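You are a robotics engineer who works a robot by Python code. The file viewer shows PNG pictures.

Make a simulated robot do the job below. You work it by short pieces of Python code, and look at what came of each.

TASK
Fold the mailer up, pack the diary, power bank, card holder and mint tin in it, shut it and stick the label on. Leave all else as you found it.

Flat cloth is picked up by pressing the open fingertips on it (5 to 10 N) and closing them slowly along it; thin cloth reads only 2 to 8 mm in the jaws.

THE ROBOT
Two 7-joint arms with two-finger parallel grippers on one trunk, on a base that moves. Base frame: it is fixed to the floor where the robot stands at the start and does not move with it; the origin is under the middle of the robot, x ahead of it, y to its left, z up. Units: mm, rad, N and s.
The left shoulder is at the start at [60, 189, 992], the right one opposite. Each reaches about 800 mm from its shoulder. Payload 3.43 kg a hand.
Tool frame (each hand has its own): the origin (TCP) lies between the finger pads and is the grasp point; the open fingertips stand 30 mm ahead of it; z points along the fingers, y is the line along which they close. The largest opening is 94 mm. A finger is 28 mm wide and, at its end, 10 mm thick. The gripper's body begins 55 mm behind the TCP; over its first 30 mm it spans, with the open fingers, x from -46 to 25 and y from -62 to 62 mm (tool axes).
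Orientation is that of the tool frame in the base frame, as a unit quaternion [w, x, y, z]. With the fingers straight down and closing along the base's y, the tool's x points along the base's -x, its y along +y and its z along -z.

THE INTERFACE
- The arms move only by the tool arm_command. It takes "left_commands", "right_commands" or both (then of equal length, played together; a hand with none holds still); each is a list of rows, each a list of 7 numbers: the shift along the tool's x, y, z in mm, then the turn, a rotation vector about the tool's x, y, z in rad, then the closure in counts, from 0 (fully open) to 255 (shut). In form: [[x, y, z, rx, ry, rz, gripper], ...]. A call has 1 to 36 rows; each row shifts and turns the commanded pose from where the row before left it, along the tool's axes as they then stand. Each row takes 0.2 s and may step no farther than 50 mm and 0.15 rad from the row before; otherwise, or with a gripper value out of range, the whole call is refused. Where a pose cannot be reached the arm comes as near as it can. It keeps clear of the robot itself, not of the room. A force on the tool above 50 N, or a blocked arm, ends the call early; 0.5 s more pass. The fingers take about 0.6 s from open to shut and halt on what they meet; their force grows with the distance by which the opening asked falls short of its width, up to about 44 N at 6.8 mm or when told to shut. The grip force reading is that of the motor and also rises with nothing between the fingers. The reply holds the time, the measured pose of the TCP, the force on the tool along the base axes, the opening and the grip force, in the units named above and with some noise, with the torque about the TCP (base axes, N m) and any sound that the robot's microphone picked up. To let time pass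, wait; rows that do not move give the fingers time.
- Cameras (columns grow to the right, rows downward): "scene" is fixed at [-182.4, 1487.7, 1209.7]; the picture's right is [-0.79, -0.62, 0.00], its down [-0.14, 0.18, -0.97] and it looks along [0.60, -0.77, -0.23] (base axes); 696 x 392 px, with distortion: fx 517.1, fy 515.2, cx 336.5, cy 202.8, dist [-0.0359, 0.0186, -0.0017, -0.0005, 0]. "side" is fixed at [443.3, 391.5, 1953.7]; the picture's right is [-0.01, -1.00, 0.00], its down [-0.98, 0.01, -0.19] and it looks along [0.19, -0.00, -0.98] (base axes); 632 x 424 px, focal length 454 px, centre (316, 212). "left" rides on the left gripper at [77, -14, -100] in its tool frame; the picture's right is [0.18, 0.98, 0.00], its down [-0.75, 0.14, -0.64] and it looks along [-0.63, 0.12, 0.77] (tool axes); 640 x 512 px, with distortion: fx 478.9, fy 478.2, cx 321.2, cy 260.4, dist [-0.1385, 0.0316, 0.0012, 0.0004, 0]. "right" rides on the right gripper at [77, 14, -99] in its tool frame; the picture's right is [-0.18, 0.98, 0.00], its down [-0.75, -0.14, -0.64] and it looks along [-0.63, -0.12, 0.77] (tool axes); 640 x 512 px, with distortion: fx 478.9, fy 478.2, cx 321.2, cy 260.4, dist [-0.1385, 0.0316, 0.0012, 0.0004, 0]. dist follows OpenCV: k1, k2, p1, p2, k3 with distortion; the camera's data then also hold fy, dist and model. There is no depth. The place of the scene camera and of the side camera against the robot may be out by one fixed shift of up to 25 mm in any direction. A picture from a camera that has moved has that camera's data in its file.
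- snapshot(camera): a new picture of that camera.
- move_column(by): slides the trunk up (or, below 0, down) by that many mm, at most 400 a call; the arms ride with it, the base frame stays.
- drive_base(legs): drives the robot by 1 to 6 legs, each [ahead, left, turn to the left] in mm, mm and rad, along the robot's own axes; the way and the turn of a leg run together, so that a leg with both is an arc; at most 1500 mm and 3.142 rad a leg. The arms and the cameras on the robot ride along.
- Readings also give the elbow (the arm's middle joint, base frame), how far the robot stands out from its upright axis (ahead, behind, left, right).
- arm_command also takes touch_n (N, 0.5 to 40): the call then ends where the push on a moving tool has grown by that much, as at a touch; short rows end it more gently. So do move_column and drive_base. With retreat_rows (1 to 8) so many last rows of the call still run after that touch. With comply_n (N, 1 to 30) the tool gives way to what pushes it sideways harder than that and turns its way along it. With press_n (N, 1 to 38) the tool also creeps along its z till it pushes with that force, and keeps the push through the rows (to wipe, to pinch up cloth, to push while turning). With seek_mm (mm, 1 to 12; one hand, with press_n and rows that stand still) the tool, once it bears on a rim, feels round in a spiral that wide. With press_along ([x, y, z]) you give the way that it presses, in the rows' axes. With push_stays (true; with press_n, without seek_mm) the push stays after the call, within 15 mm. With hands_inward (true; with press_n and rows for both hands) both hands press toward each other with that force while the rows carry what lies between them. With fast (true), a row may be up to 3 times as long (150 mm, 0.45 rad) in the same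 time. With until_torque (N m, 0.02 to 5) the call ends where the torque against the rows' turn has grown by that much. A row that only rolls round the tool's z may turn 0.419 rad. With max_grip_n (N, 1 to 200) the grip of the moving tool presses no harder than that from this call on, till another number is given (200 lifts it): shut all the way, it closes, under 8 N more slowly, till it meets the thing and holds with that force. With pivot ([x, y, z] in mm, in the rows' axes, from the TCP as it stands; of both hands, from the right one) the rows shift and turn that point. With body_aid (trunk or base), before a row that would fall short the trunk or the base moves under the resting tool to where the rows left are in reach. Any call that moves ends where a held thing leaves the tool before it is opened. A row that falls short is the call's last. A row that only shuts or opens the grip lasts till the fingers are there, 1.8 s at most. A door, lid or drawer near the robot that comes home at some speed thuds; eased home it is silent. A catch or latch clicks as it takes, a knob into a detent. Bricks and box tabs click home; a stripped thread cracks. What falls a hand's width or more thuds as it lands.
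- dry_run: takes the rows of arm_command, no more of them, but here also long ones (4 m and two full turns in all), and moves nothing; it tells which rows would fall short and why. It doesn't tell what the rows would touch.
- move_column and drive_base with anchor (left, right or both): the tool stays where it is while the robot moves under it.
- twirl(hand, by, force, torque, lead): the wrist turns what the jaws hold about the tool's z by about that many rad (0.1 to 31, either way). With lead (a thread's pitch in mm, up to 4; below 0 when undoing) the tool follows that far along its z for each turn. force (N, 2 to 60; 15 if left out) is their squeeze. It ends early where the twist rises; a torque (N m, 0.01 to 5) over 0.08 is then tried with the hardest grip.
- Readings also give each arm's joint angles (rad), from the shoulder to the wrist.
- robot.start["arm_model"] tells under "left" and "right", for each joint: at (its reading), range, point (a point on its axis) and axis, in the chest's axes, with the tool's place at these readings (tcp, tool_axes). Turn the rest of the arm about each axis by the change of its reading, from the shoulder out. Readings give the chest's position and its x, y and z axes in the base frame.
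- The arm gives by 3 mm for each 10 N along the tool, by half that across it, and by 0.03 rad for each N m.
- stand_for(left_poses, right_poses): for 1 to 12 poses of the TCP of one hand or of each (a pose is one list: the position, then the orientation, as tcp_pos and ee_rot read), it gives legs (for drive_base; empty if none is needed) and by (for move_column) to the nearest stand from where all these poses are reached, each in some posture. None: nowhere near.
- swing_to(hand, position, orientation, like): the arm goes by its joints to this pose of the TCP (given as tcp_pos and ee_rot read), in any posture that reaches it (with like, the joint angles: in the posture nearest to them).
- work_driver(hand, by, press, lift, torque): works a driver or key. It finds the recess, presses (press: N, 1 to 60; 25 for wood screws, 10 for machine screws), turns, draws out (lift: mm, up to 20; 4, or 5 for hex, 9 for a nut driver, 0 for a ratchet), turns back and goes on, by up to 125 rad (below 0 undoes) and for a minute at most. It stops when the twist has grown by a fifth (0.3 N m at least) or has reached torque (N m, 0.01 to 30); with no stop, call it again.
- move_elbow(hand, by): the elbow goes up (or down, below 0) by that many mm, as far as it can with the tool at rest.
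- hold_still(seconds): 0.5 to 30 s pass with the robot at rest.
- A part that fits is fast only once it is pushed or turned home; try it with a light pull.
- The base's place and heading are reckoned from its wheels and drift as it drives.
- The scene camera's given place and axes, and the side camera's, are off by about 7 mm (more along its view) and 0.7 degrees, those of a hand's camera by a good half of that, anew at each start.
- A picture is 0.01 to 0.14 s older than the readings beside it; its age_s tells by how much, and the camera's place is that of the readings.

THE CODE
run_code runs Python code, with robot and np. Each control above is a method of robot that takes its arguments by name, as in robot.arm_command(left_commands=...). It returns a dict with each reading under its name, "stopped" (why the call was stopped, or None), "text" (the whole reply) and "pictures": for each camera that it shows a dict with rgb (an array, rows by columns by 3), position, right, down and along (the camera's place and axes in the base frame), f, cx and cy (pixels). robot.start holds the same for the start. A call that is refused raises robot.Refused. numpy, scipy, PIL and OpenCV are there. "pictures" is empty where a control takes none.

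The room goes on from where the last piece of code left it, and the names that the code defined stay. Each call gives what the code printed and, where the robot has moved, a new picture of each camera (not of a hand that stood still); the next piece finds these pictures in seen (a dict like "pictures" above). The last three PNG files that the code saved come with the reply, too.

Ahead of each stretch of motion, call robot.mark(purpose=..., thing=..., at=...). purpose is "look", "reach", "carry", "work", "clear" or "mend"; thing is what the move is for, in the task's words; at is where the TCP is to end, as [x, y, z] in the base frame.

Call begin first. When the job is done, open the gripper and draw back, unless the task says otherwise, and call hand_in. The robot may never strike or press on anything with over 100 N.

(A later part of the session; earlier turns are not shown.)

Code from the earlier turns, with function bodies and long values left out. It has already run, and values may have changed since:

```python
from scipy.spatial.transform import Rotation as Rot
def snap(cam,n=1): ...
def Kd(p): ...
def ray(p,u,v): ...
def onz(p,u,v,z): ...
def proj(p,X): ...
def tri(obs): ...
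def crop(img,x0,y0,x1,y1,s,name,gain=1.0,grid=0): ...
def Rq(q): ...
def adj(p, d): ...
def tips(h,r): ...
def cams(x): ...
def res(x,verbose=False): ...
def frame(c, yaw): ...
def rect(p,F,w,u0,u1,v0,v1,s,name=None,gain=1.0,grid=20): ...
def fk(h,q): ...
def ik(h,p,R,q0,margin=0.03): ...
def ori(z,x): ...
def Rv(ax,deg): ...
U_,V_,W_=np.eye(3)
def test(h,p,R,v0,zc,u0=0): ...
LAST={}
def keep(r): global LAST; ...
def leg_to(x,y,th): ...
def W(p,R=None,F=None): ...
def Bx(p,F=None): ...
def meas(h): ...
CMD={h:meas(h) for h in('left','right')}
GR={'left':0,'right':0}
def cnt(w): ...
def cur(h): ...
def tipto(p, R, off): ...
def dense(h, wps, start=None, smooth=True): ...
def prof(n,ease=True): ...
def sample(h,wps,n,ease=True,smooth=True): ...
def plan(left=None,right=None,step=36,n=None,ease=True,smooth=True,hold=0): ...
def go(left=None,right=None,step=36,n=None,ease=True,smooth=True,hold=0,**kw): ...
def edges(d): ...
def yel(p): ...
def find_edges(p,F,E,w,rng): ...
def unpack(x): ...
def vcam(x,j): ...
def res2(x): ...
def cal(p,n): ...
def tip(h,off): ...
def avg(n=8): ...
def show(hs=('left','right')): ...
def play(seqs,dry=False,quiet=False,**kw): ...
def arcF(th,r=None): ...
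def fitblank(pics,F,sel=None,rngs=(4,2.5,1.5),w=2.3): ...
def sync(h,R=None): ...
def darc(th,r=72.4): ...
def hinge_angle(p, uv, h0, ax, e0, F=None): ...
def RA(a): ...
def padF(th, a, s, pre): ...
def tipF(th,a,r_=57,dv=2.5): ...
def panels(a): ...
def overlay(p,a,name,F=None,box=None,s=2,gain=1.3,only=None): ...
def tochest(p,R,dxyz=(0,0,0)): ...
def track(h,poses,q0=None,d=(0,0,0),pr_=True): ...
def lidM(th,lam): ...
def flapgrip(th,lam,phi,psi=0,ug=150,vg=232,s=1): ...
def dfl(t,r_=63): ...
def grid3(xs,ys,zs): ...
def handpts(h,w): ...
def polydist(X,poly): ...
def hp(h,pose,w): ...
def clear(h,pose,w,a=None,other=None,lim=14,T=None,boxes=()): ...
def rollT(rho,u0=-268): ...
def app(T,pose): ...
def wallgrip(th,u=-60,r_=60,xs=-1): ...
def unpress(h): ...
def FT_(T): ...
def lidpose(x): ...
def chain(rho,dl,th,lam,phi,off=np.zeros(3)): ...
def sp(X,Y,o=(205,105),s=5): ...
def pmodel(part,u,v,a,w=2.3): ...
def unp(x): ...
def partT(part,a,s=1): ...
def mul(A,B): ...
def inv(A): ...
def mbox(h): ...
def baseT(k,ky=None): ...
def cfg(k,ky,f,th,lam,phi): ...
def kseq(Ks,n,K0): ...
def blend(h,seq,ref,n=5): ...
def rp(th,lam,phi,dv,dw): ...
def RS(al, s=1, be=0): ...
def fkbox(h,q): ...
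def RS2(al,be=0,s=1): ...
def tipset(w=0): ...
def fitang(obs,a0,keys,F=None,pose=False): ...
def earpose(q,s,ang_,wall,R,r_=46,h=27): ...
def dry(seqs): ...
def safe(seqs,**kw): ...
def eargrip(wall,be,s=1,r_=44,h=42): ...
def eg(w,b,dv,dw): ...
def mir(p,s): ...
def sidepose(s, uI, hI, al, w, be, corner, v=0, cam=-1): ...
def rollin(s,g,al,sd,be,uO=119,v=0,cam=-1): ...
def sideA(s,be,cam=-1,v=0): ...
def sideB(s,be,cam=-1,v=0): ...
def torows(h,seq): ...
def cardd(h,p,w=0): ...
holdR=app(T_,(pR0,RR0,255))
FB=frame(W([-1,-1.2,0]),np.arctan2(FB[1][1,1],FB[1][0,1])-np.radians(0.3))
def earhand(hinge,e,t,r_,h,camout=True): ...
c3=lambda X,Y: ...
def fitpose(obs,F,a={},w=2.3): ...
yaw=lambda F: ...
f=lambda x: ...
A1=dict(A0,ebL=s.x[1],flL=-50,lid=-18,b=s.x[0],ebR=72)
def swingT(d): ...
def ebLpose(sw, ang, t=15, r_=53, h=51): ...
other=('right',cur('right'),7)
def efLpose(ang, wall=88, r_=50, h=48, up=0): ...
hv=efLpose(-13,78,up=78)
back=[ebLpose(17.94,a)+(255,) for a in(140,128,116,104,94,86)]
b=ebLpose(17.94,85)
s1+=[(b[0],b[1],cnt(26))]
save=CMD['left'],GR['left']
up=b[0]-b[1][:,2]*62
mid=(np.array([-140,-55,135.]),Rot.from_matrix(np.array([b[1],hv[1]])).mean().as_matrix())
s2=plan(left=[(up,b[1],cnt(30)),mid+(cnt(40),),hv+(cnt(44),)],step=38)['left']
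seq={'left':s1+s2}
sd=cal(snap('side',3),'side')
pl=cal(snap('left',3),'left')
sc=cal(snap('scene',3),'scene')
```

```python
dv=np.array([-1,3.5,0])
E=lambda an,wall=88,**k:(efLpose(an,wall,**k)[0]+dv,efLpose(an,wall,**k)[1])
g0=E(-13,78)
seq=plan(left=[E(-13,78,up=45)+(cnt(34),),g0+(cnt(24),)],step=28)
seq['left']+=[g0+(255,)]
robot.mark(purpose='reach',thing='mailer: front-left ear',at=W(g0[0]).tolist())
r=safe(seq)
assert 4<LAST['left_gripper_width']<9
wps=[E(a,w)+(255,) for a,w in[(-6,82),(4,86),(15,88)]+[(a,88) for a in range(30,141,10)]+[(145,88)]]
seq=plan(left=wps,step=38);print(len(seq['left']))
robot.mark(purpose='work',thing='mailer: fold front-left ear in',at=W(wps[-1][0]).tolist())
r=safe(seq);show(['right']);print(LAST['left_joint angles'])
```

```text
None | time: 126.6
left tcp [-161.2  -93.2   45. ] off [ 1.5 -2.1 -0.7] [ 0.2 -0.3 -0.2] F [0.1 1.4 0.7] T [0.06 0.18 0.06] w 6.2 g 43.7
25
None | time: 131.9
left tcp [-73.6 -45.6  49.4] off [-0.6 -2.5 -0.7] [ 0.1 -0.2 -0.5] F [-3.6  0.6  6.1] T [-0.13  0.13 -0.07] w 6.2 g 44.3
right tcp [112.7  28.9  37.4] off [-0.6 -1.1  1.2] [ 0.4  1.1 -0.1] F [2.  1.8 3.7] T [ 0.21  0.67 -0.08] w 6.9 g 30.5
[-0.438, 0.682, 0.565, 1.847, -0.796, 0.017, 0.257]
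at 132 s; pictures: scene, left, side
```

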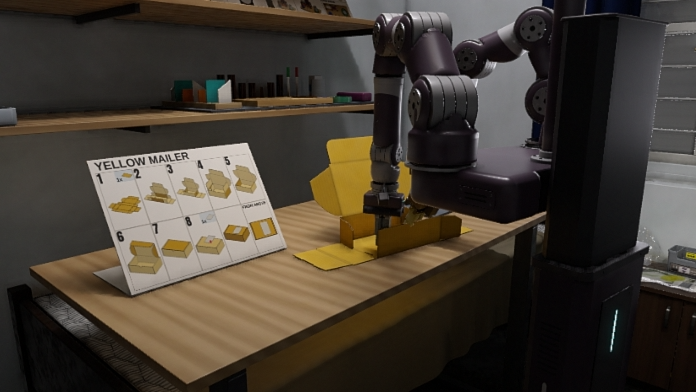

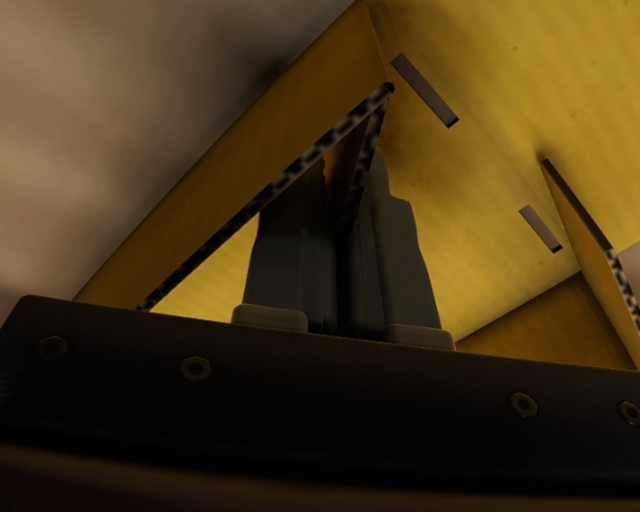

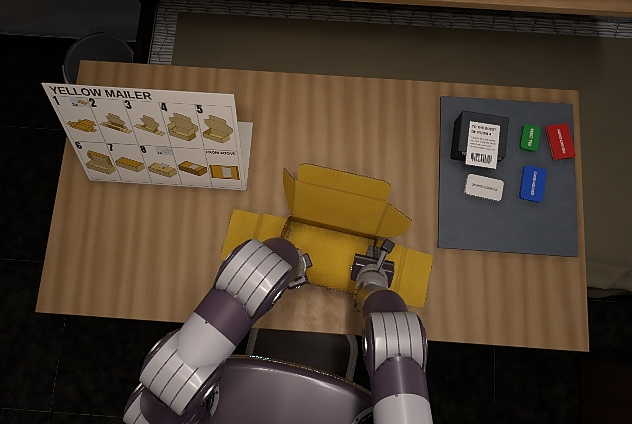

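```python
robot.mark(purpose='work',thing='mailer: crease front-left ear',at=W(E(152)[0]).tolist())
r=play({'left':[E(a)+(255,) for a in(148,150.5,152.5)]},touch_n=7)
b=E(85)
s1=plan(left=[E(a)+(255,) for a in(140,128,116,104,94,85)],step=38)['left']+[(b[0],b[1],cnt(26))]
robot.mark(purpose='work',thing='mailer: set front-left ear square',at=W(b[0]).tolist())
r=safe({'left':s1});show(['right'])
sd=cal(snap('side',3),'side');pl=cal(snap('left',3),'left');sc=cal(snap('scene',3),'scene')
A1.update(ebL=79,efL=80,f=80,lid=-21)
overlay(pl,A1,'a.png',s=2)
print(holdR, cur('right'))
```

```text
None | time: 132.8
left tcp [-69.6 -49.8  50.1] off [ 0.  -1.1  0.2] [-0.1 -0.3  0.9] F [-4.8  0.8  5.1] T [-0.05 -0.01  0.81] w 6.2 g 44.2
None | time: 135.7
left tcp [-116.2  -22.7   48.5] off [ 2.2 -0.7 -2.3] [ 0.  -0.2 -0.5] F [ 0.4 -0.5 -0.3] T [0.   0.   0.02] w 26.4 g 0.1
right tcp [113.   28.5  37.4] off [-0.3 -1.5  1.2] [ 0.4  1.1 -0.1] F [1.6 0.9 3.8] T [ 0.16  0.67 -0.09] w 6.8 g 31.1
(array([112.42180125,  28.17153218,  36.17828831]), array([[-0.02071275,  0.9993874 ,  0.02820997],
       [ 0.84804519,  0.00261799,  0.52991745],
       [ 0.52951897,  0.03489938, -0.84757991]]), 255) (array([113.26645821,  29.96500202,  36.17828831]), array([[-0.0251528 ,  0.99936   ,  0.02543496],
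       [ 0.84792511,  0.00785071,  0.53005789],
       [ 0.52951897,  0.03489938, -0.84757991]]))
at 136 s; pictures: scene, left, side, a.png
```

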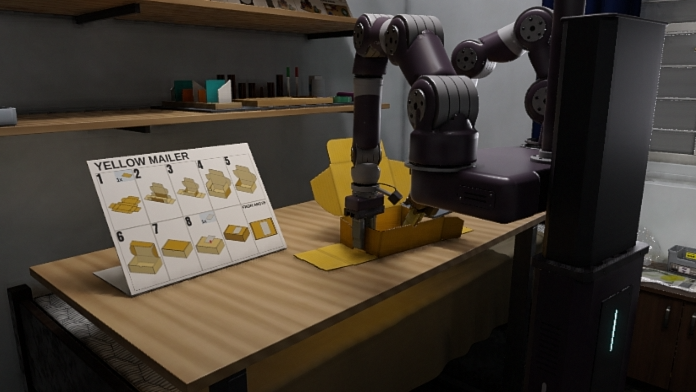

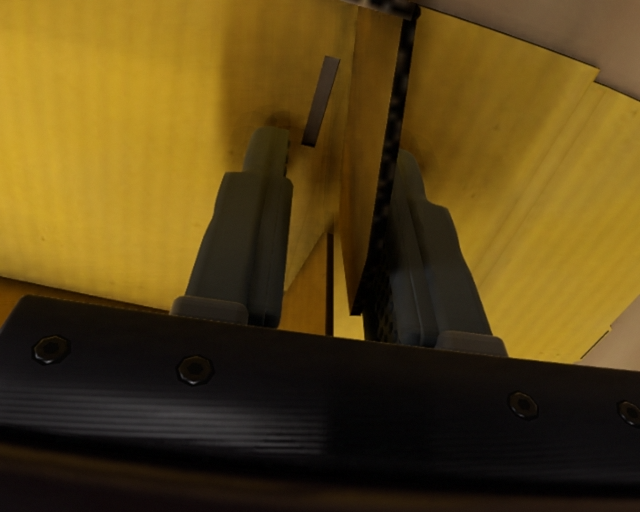

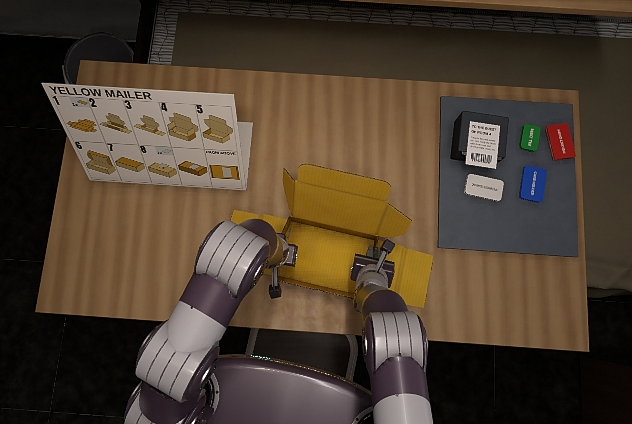

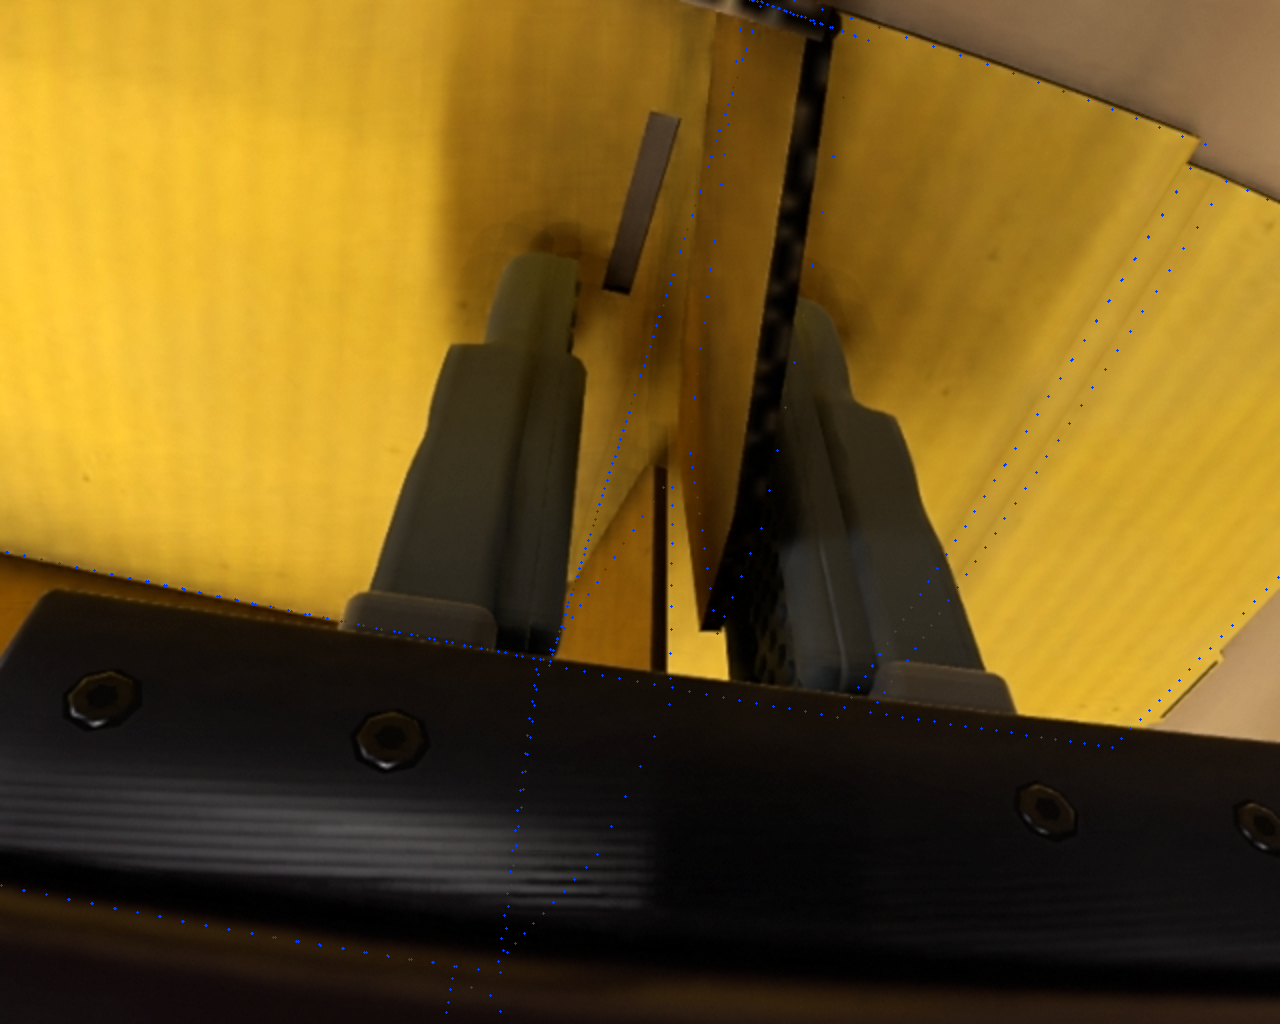

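```python
hR=cur('right');p0,R0=cur('left')
pre=sidepose(-1,283,30,42,0,10,10,v=4)
wl=[(p0+[-2,0,68],R0,cnt(26)),(np.array([-205,-18,140.]),RS(20,-1,5),cnt(10)),(np.array([-305,-6,112.]),RS(38,-1,9),255),(np.array([-322,-3,70.]),pre[1],255),pre]
sl=plan(left=wl,step=38)['left'];n=len(sl);print(n)
k=7;rho=np.r_[np.zeros(n-k),8.5*prof(k)]
sr=[app(rollT(x,268),hR)+(255,) for x in rho]
sr=[(p+[0,0,3*min(1,x/3)],R,g) for (p,R,g),x in zip(sr,rho)]
for p,x in zip(sl,rho): print(p[0].round(0),round(x,1),clear('left',p[:2],94*(1-p[2]/255),A1,None,lim=12,T=rollT(max(0,x-1.5),268)),cardd('left',p))
seq={'left':sl,'right':sr};print(dry(seq))
```

```text
12
[-118.  -22.   66.] 0.0 ['f+/efL 7'] 181
[-119.  -22.   95.] 0.0 ['f+/efL 8'] 188
[-121.  -22.  120.] 0.0 [] 197
[-138.  -21.  130.] 0.0 [] 192
[-171.  -20.  137.] 0.0 [] 180
[-205.  -18.  140.] 0.6 [] 168
[-241.  -15.  136.] 1.7 [] 156
[-279.  -10.  126.] 3.4 [] 142
[-306.   -6.  111.] 5.1 [] 128
[-321.   -4.   78.] 6.8 [] 107
[-318.   -1.   56.] 7.9 [] 96
[-311.    1.   45.] 8.5 [] 90
DRY 12 right hand would fall short: row 9 (row 9: joint 3, 5 at its end (1 is at the shoulder); short by 4.0 mm and 0.035 rad; another posture of the arm reaches the last pose; with body_aid the robot looks for a place from which the rows are in reach)
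False
at 136 s; pictures: scene, side
```

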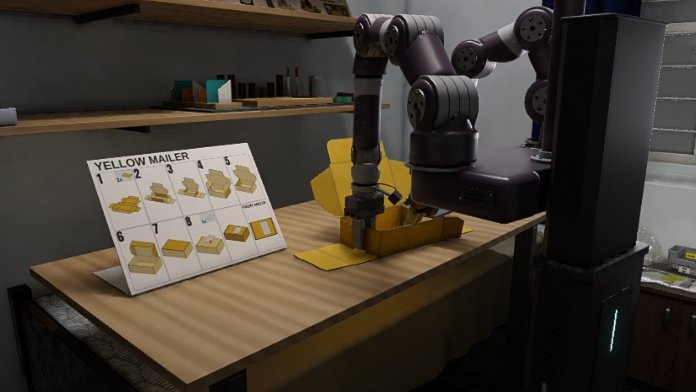

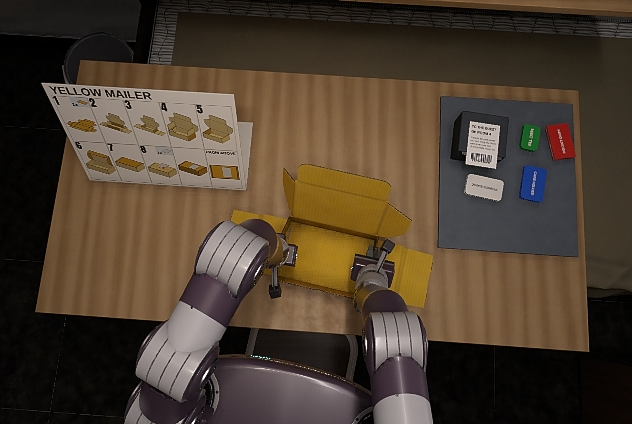

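```python
hgR=np.array([113,75.,0])
def rhold(rho,psi,lift):
    R=Rv(W_,-psi);T1=(R,hgR-R@hgR);T2=rollT(rho,116.01)
    p,S=app(mul(T2,T1),hR);return p+[0,0,lift],S,255
for rho,psi,lift in[(9,8,6),(9,10,6),(9,12,6),(9,14,6),(8,10,12),(10,14,6),(6,6,20),(3,0,35)]:
    s_=[rhold(rho*x,psi*x,lift*x) for x in prof(6)]
    o=track('right',s_,pr_=False)
    r=robot.dry_run(right_commands=torows('right',s_))
    print(rho,psi,lift,o[-1][0].round(2),round(o[-1][1],1),r['text'][:110])
```

```text
9 8 6 [-0.22  0.14  1.63  1.16 -2.83  0.34  0.08] 4.2 every row is in reach
9 10 6 [-0.22  0.14  1.63  1.16 -2.83  0.34  0.11] 0.2 every row is in reach
9 12 6 [-0.24  0.23  1.48  1.28 -2.81  0.39  0.14] 0.0 every row is in reach
9 14 6 [-0.25  0.24  1.46  1.28 -2.74  0.39  0.11] 0.0 every row is in reach
8 10 12 [-0.23  0.21  1.47  1.3  -2.82  0.4   0.11] 0.0 every row is in reach
10 14 6 [-0.24  0.23  1.48  1.28 -2.79  0.38  0.16] 0.0 every row is in reach
6 6 20 [-0.22  0.14  1.53  1.29 -2.83  0.38  0.03] 0.0 every row is in reach
3 0 35 [-0.21  0.    1.63  1.26 -2.83  0.32 -0.11] 0.1 every row is in reach
at 136 s; pictures: scene, side
```

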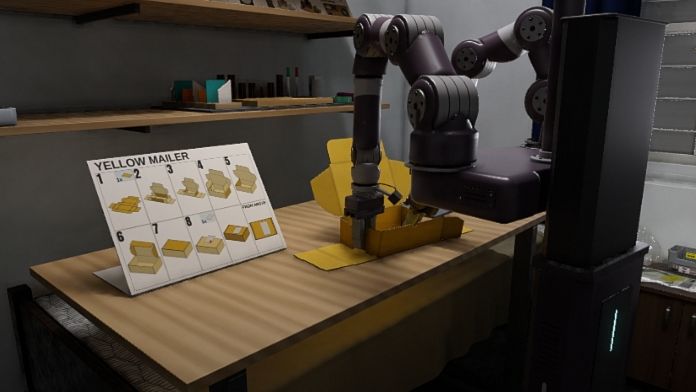

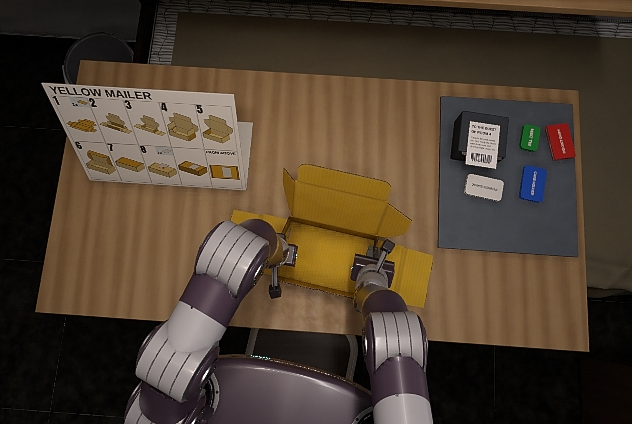

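```python
pre=sidepose(-1,285,25,42,0,10,10,v=4)
wl=[(p0+[-2,0,68],R0,cnt(26)),(np.array([-205,-18,140.]),RS(20,-1,5),cnt(10)),(np.array([-305,-6,112.]),RS(38,-1,9),255),(np.array([-324,-3,66.]),pre[1],255),pre]
sl=plan(left=wl,step=38)['left'];n=len(sl)
k=7;xs=np.r_[np.zeros(n-k),prof(k)]
sr=[rhold(9*x,11*x,10*x) for x in xs]
print(clear('left',pre[:2],0,A1,None,lim=12))
robot.mark(purpose='reach',thing='mailer: left side panel',at=W(pre[0]).tolist())
r=safe({'left':sl,'right':sr})
sd=cal(snap('side',3),'side');pl=cal(snap('left',3),'left');sc=cal(snap('scene',3),'scene')
overlay(pl,A1,'a.png',s=2,F=FT_(rollT(7,116.01)))
overlay(sc,A1,'b.png',box=(260,130,480,300),s=5,F=FT_(rollT(7,116.01)))
```

```text
['f+/table 9']
None | time: 139.9
left tcp [-312.5    2.3   38.9] off [-0.   1.  -1.4] [ 0.2 -0.3 -0.6] F [-0.5 -0.   0.2] T [0.04 0.02 0.02] w 0.0 g 34.6
right tcp [110.6  30.9  46.5] off [ 0.2  0.2 -1. ] [ 0.1 -0.5  0.2] F [0.2 0.6 0. ] T [-0.07 -0.15  0.01] w 6.7 g 29.6
at 140 s; pictures: scene, right, left, side, a.png, b.png
```

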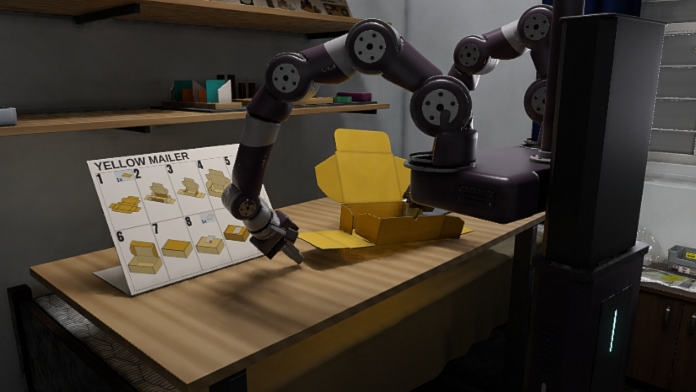

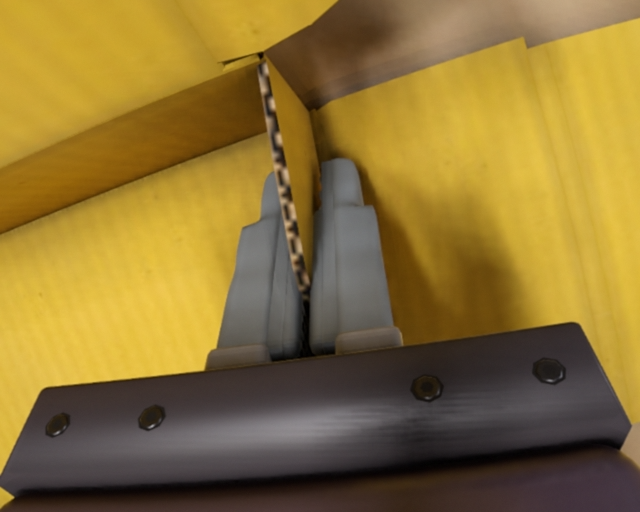

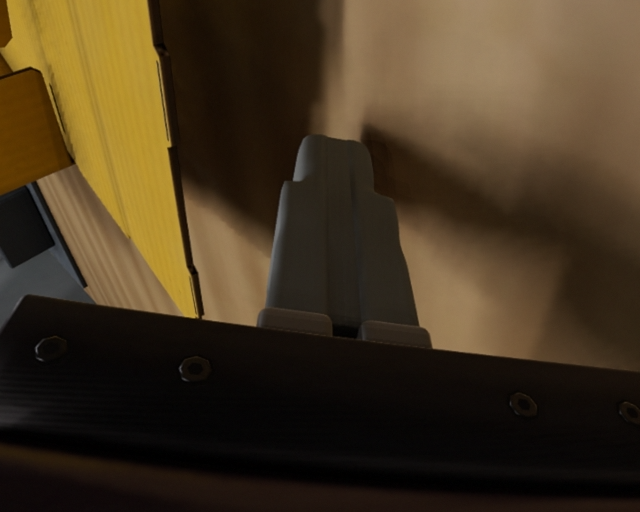

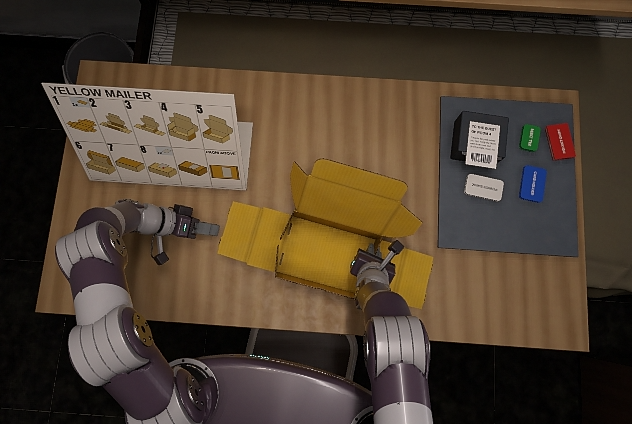

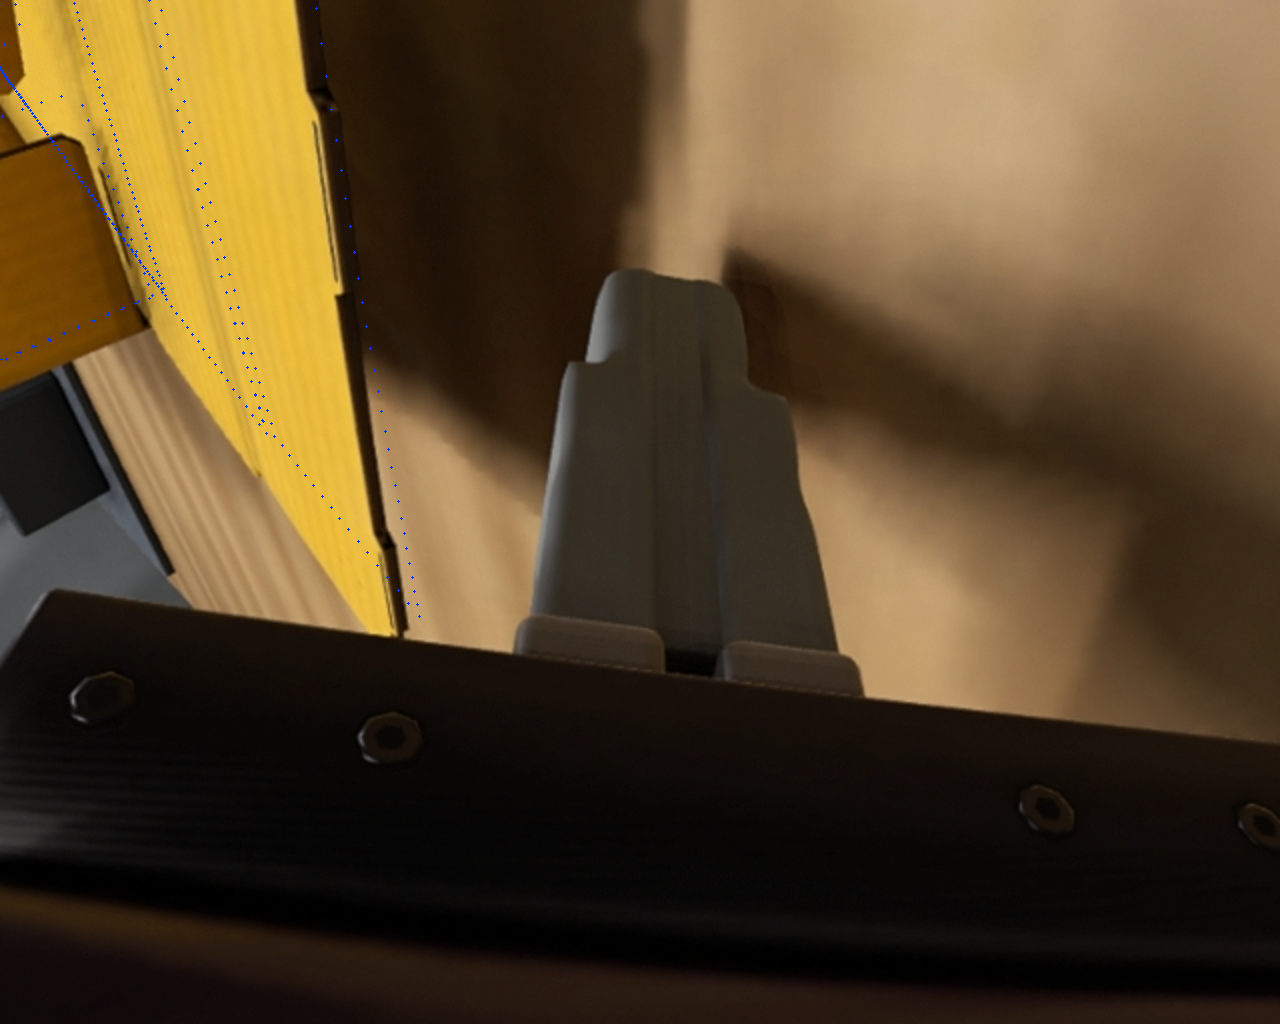

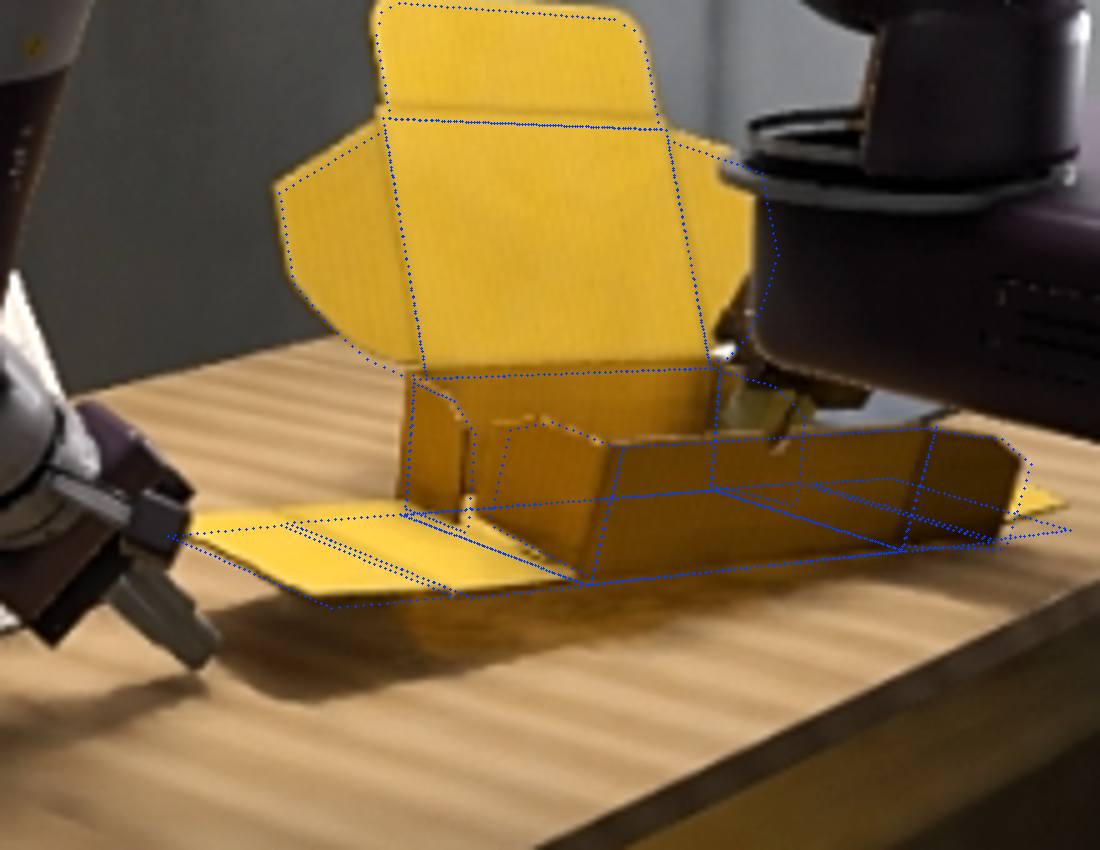

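```python
SP=lambda u,h,al,w,v=2: sidepose(-1,u,h,al,w,10,10,v=v)
s1=plan(left=[SP(240,27,42,0)],step=22)['left']
hR2=(hR[0]+[0,0,-1.2],hR[1],255)
xs=1-prof(6)
sr=[rhold(9,11,10)]*len(s1)+[rhold(9*x,11*x,11.2*x-1.2) for x in xs]
sl=s1+[SP(240-20*t**1.5,27+43*t,42,0) for t in np.linspace(0,1,7)[1:]]
robot.mark(purpose='work',thing='mailer: raise left side wall',at=W(sl[-1][0]).tolist())
r=safe({'left':sl,'right':sr})
sd=cal(snap('side',3),'side');pl=cal(snap('left',3),'left');sc=cal(snap('scene',3),'scene')
A1.update(oL=34,sL=5,iL=5)
overlay(sd,A1,'a.png',box=(200,150,460,330),s=4)
overlay(sc,A1,'b.png',box=(260,130,480,300),s=5)
```

```text
None | time: 142.1
left tcp [-246.5   -1.1   83.7] off [ 1.  -0.4 -1.6] [ 0.  -0.1 -0.5] F [-1.3 -0.8 -2.3] T [-0.06  0.07 -0.01] w 0.0 g 34.3
right tcp [112.3  31.   38.5] off [-1.   1.   3.5] [-0.6  1.  -0.1] F [ 3.3  2.2 10.7] T [-0.55  0.7  -0.1 ] w 6.6 g 30.9
at 142 s; pictures: scene, right, left, side, a.png, b.png
```

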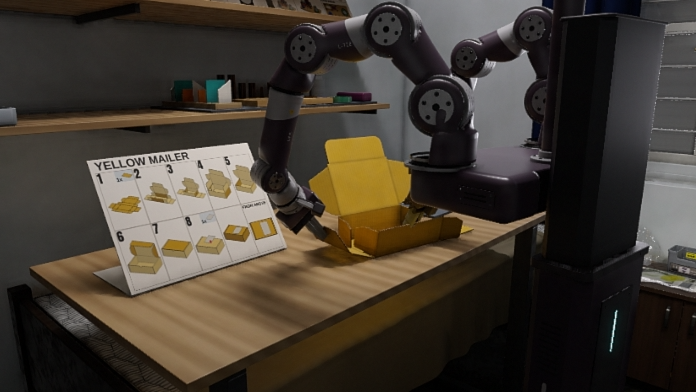

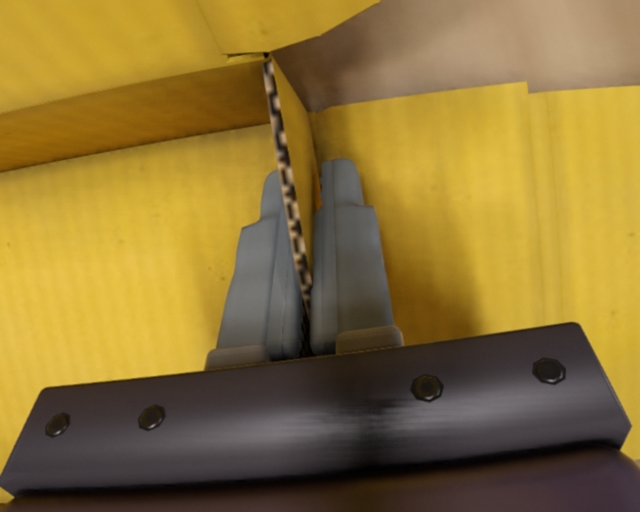

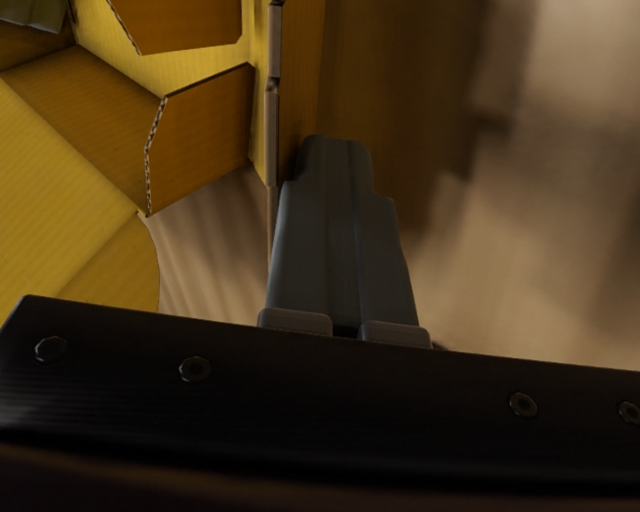

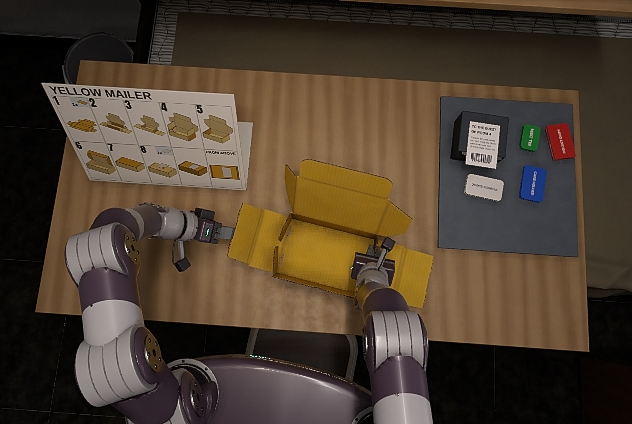

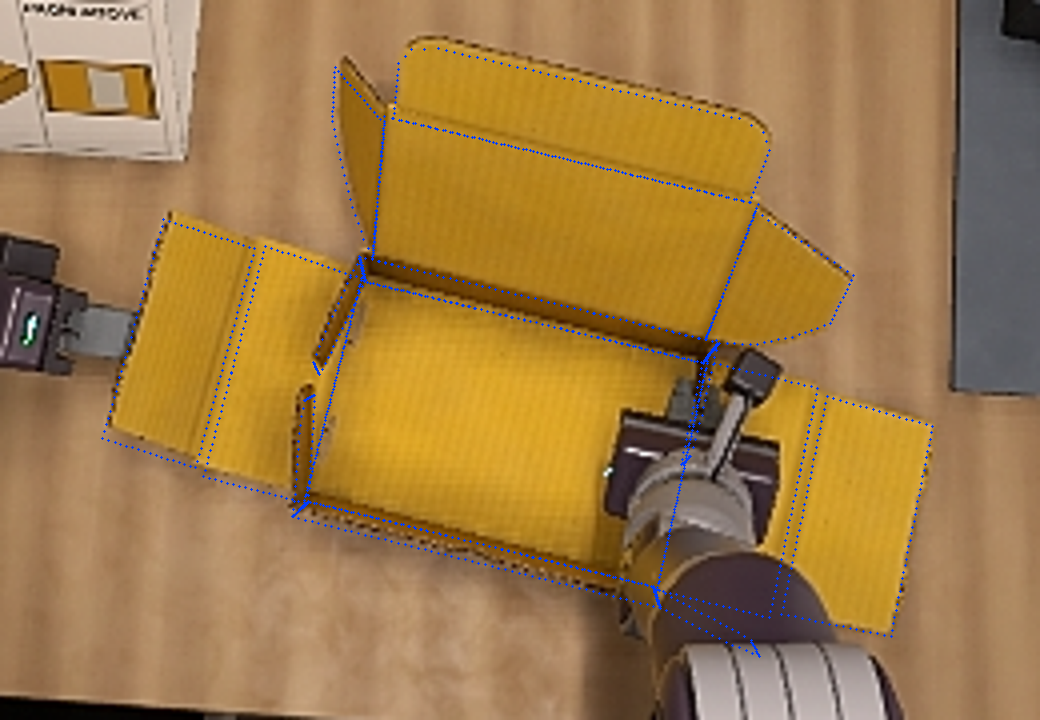

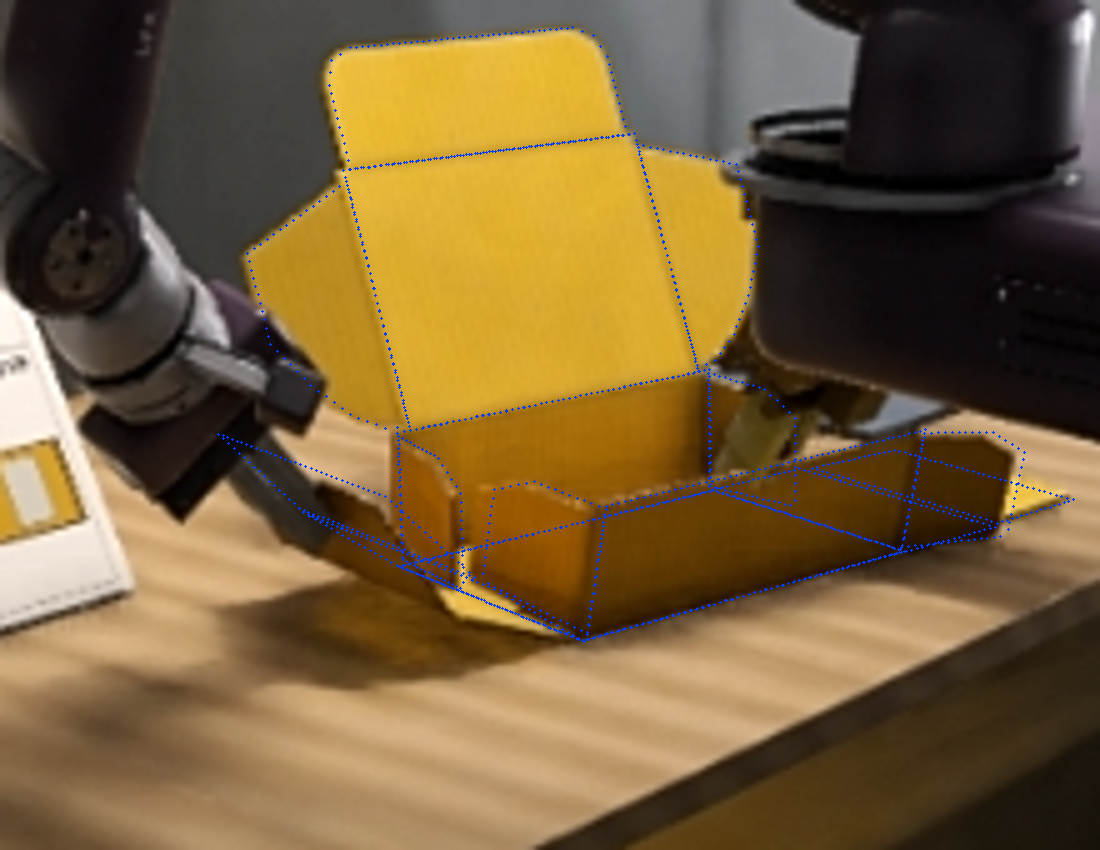

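```python
crop(pl['rgb'],100,0,400,260,4,'a.png',1.5,grid=20)
crop(sc['rgb'],300,210,400,280,10,'b.png',1.6,grid=10)
def rpitch(d,dz=-1.2,psi=0):
    R=Rv(-U_,d);h=np.array([0,74.6,1.15]);R1=Rv(W_,-psi)
    p,S=app(mul((R,h-R@h),(R1,hgR-R1@hgR)),hR);return p+[0,0,dz],S,255
for d,psi in[(6,0),(8,0),(10,0),(12,0),(10,5),(10,-5)]:
    s_=[rpitch(d*x,psi=psi*x) for x in prof(4)]
    o=track('right',s_,pr_=False)
    r=robot.dry_run(right_commands=torows('right',s_))
    print(d,psi,o[-1][0].round(2),round(o[-1][1],1),r['text'][:110],clear('right',s_[-1][:2],7,dict(A1,b=87-d),lim=10))
```

```text
6 0 [-0.23  0.33  1.34  1.32 -2.71  0.3  -0.23] 0.0 every row is in reach ['f+/table 6', 'f+/ebR 3', 'f+/oR 4', 'f-/table 6', 'f-/ebR 2', 'f-/oR 6']
8 0 [-0.22  0.35  1.29  1.33 -2.67  0.26 -0.27] 0.0 every row is in reach ['f+/table 8', 'f+/ebR 3', 'f+/oR 6', 'f-/table 7', 'f-/ebR 2', 'f-/oR 7']
10 0 [-0.21  0.38  1.22  1.36 -2.63  0.22 -0.32] 0.0 every row is in reach ['f+/table 9', 'f+/ebR 3', 'f+/oR 7', 'f-/table 9', 'f-/ebR 2', 'f-/oR 8']
12 0 [-0.21  0.42  1.14  1.4  -2.58  0.18 -0.38] 0.0 every row is in reach ['f+/ebR 3', 'f+/oR 8', 'f-/ebR 2', 'f-/oR 10']
10 5 [-0.26  0.44  1.12  1.42 -2.43  0.26 -0.4 ] 0.0 every row is in reach ['f+/table 9', 'f+/ebR 0', 'f+/oR 7', 'f-/table 8', 'f-/ebR 4']
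10 -5 [-0.17  0.28  1.39  1.23 -2.83  0.15 -0.24] 0.0 every row is in reach ['f+/table 9', 'f+/ebR 6', 'f+/oR 7', 'f-/table 9', 'f-/ebR 0', 'f-/oR 7']
at 142 s; pictures: scene, side, a.png, b.png
```

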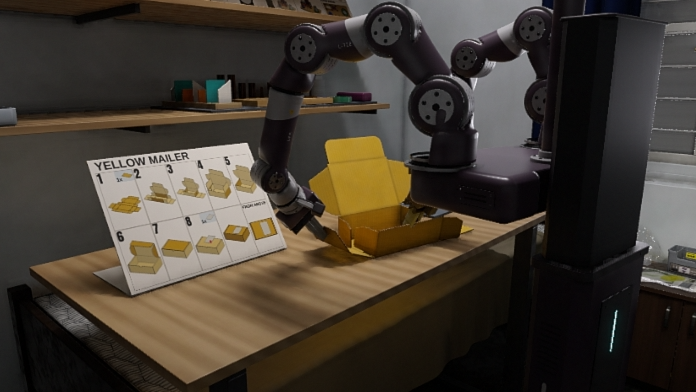

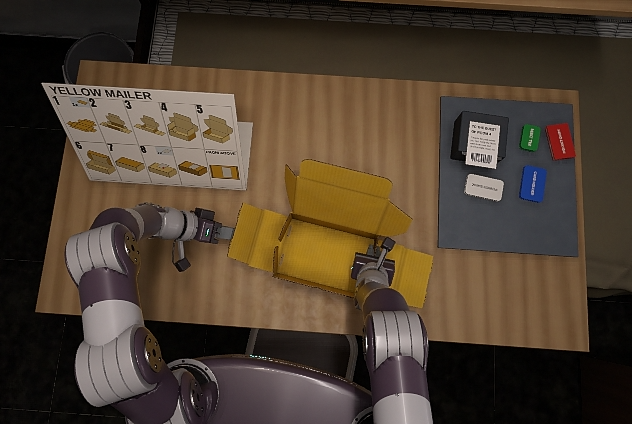

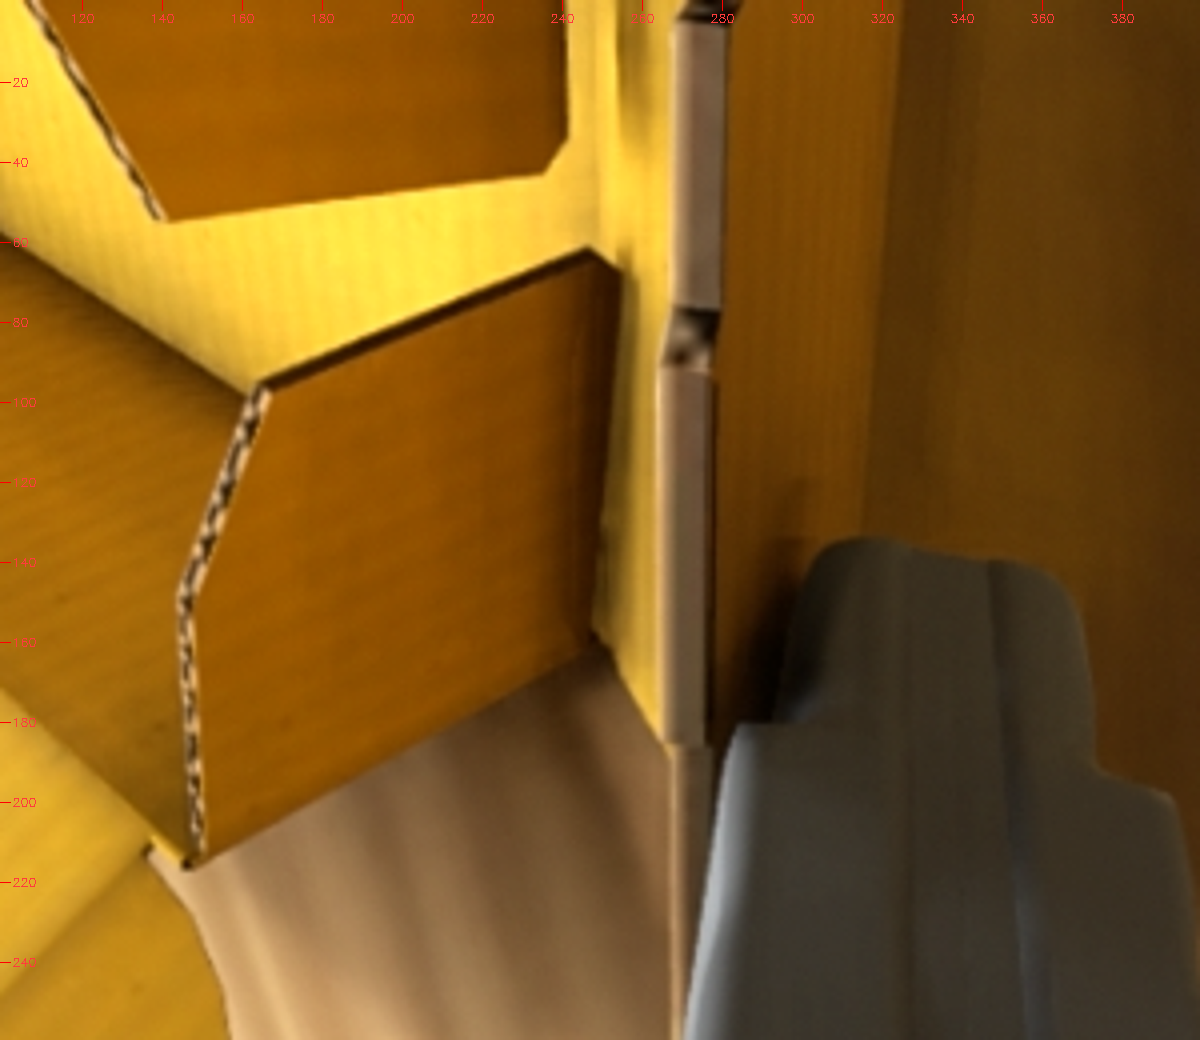

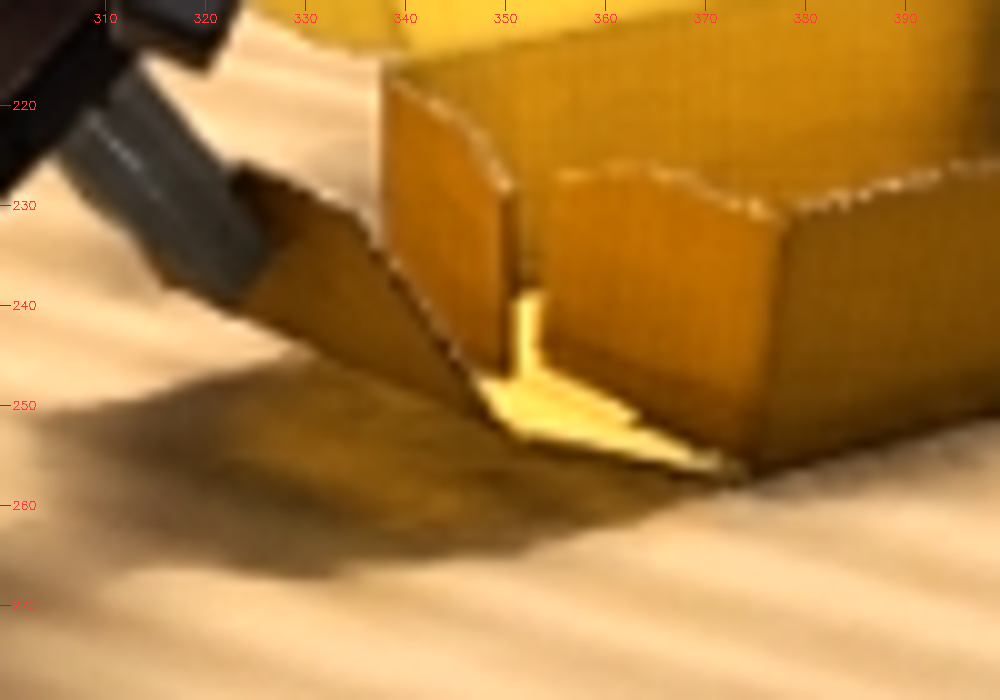

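```python
sr=[rpitch(12*x) for x in prof(4)]
c0=cur('left')+(255,)
sl=[c0,c0]+plan(left=[SP(206,87,42,0),SP(188,102,41,14)],n=4)['left']
sr+=[sr[-1]]*(len(sl)-len(sr))
robot.mark(purpose='work',thing='mailer: raise left side wall',at=W(sl[-1][0]).tolist())
r=safe({'left':sl,'right':sr})
sd=cal(snap('side',3),'side');pl=cal(snap('left',3),'left');sc=cal(snap('scene',3),'scene')
A1.update(oL=45,sL=10,iL=10,b=75,ebL=85)
overlay(sd,A1,'a.png',box=(200,150,460,330),s=4)
overlay(sc,A1,'b.png',box=(260,130,480,300),s=5)
```

```text
None | time: 143.9
left tcp [-218.2   -1.4  111.8] off [ 2.3 -1.4 -1.5] [ 0.  -0.3 -0.6] F [-0.8 -0.8 -0.4] T [-0.01  0.04  0.02] w 14.2 g 0.1
right tcp [112.1  39.7  45. ] off [-1.2  1.4  1.5] [ 0.7  1.3 -0.3] F [2.3 1.1 3.7] T [ 0.16  0.63 -0.24] w 6.6 g 30.8
at 144 s; pictures: scene, right, left, side, a.png, b.png
```

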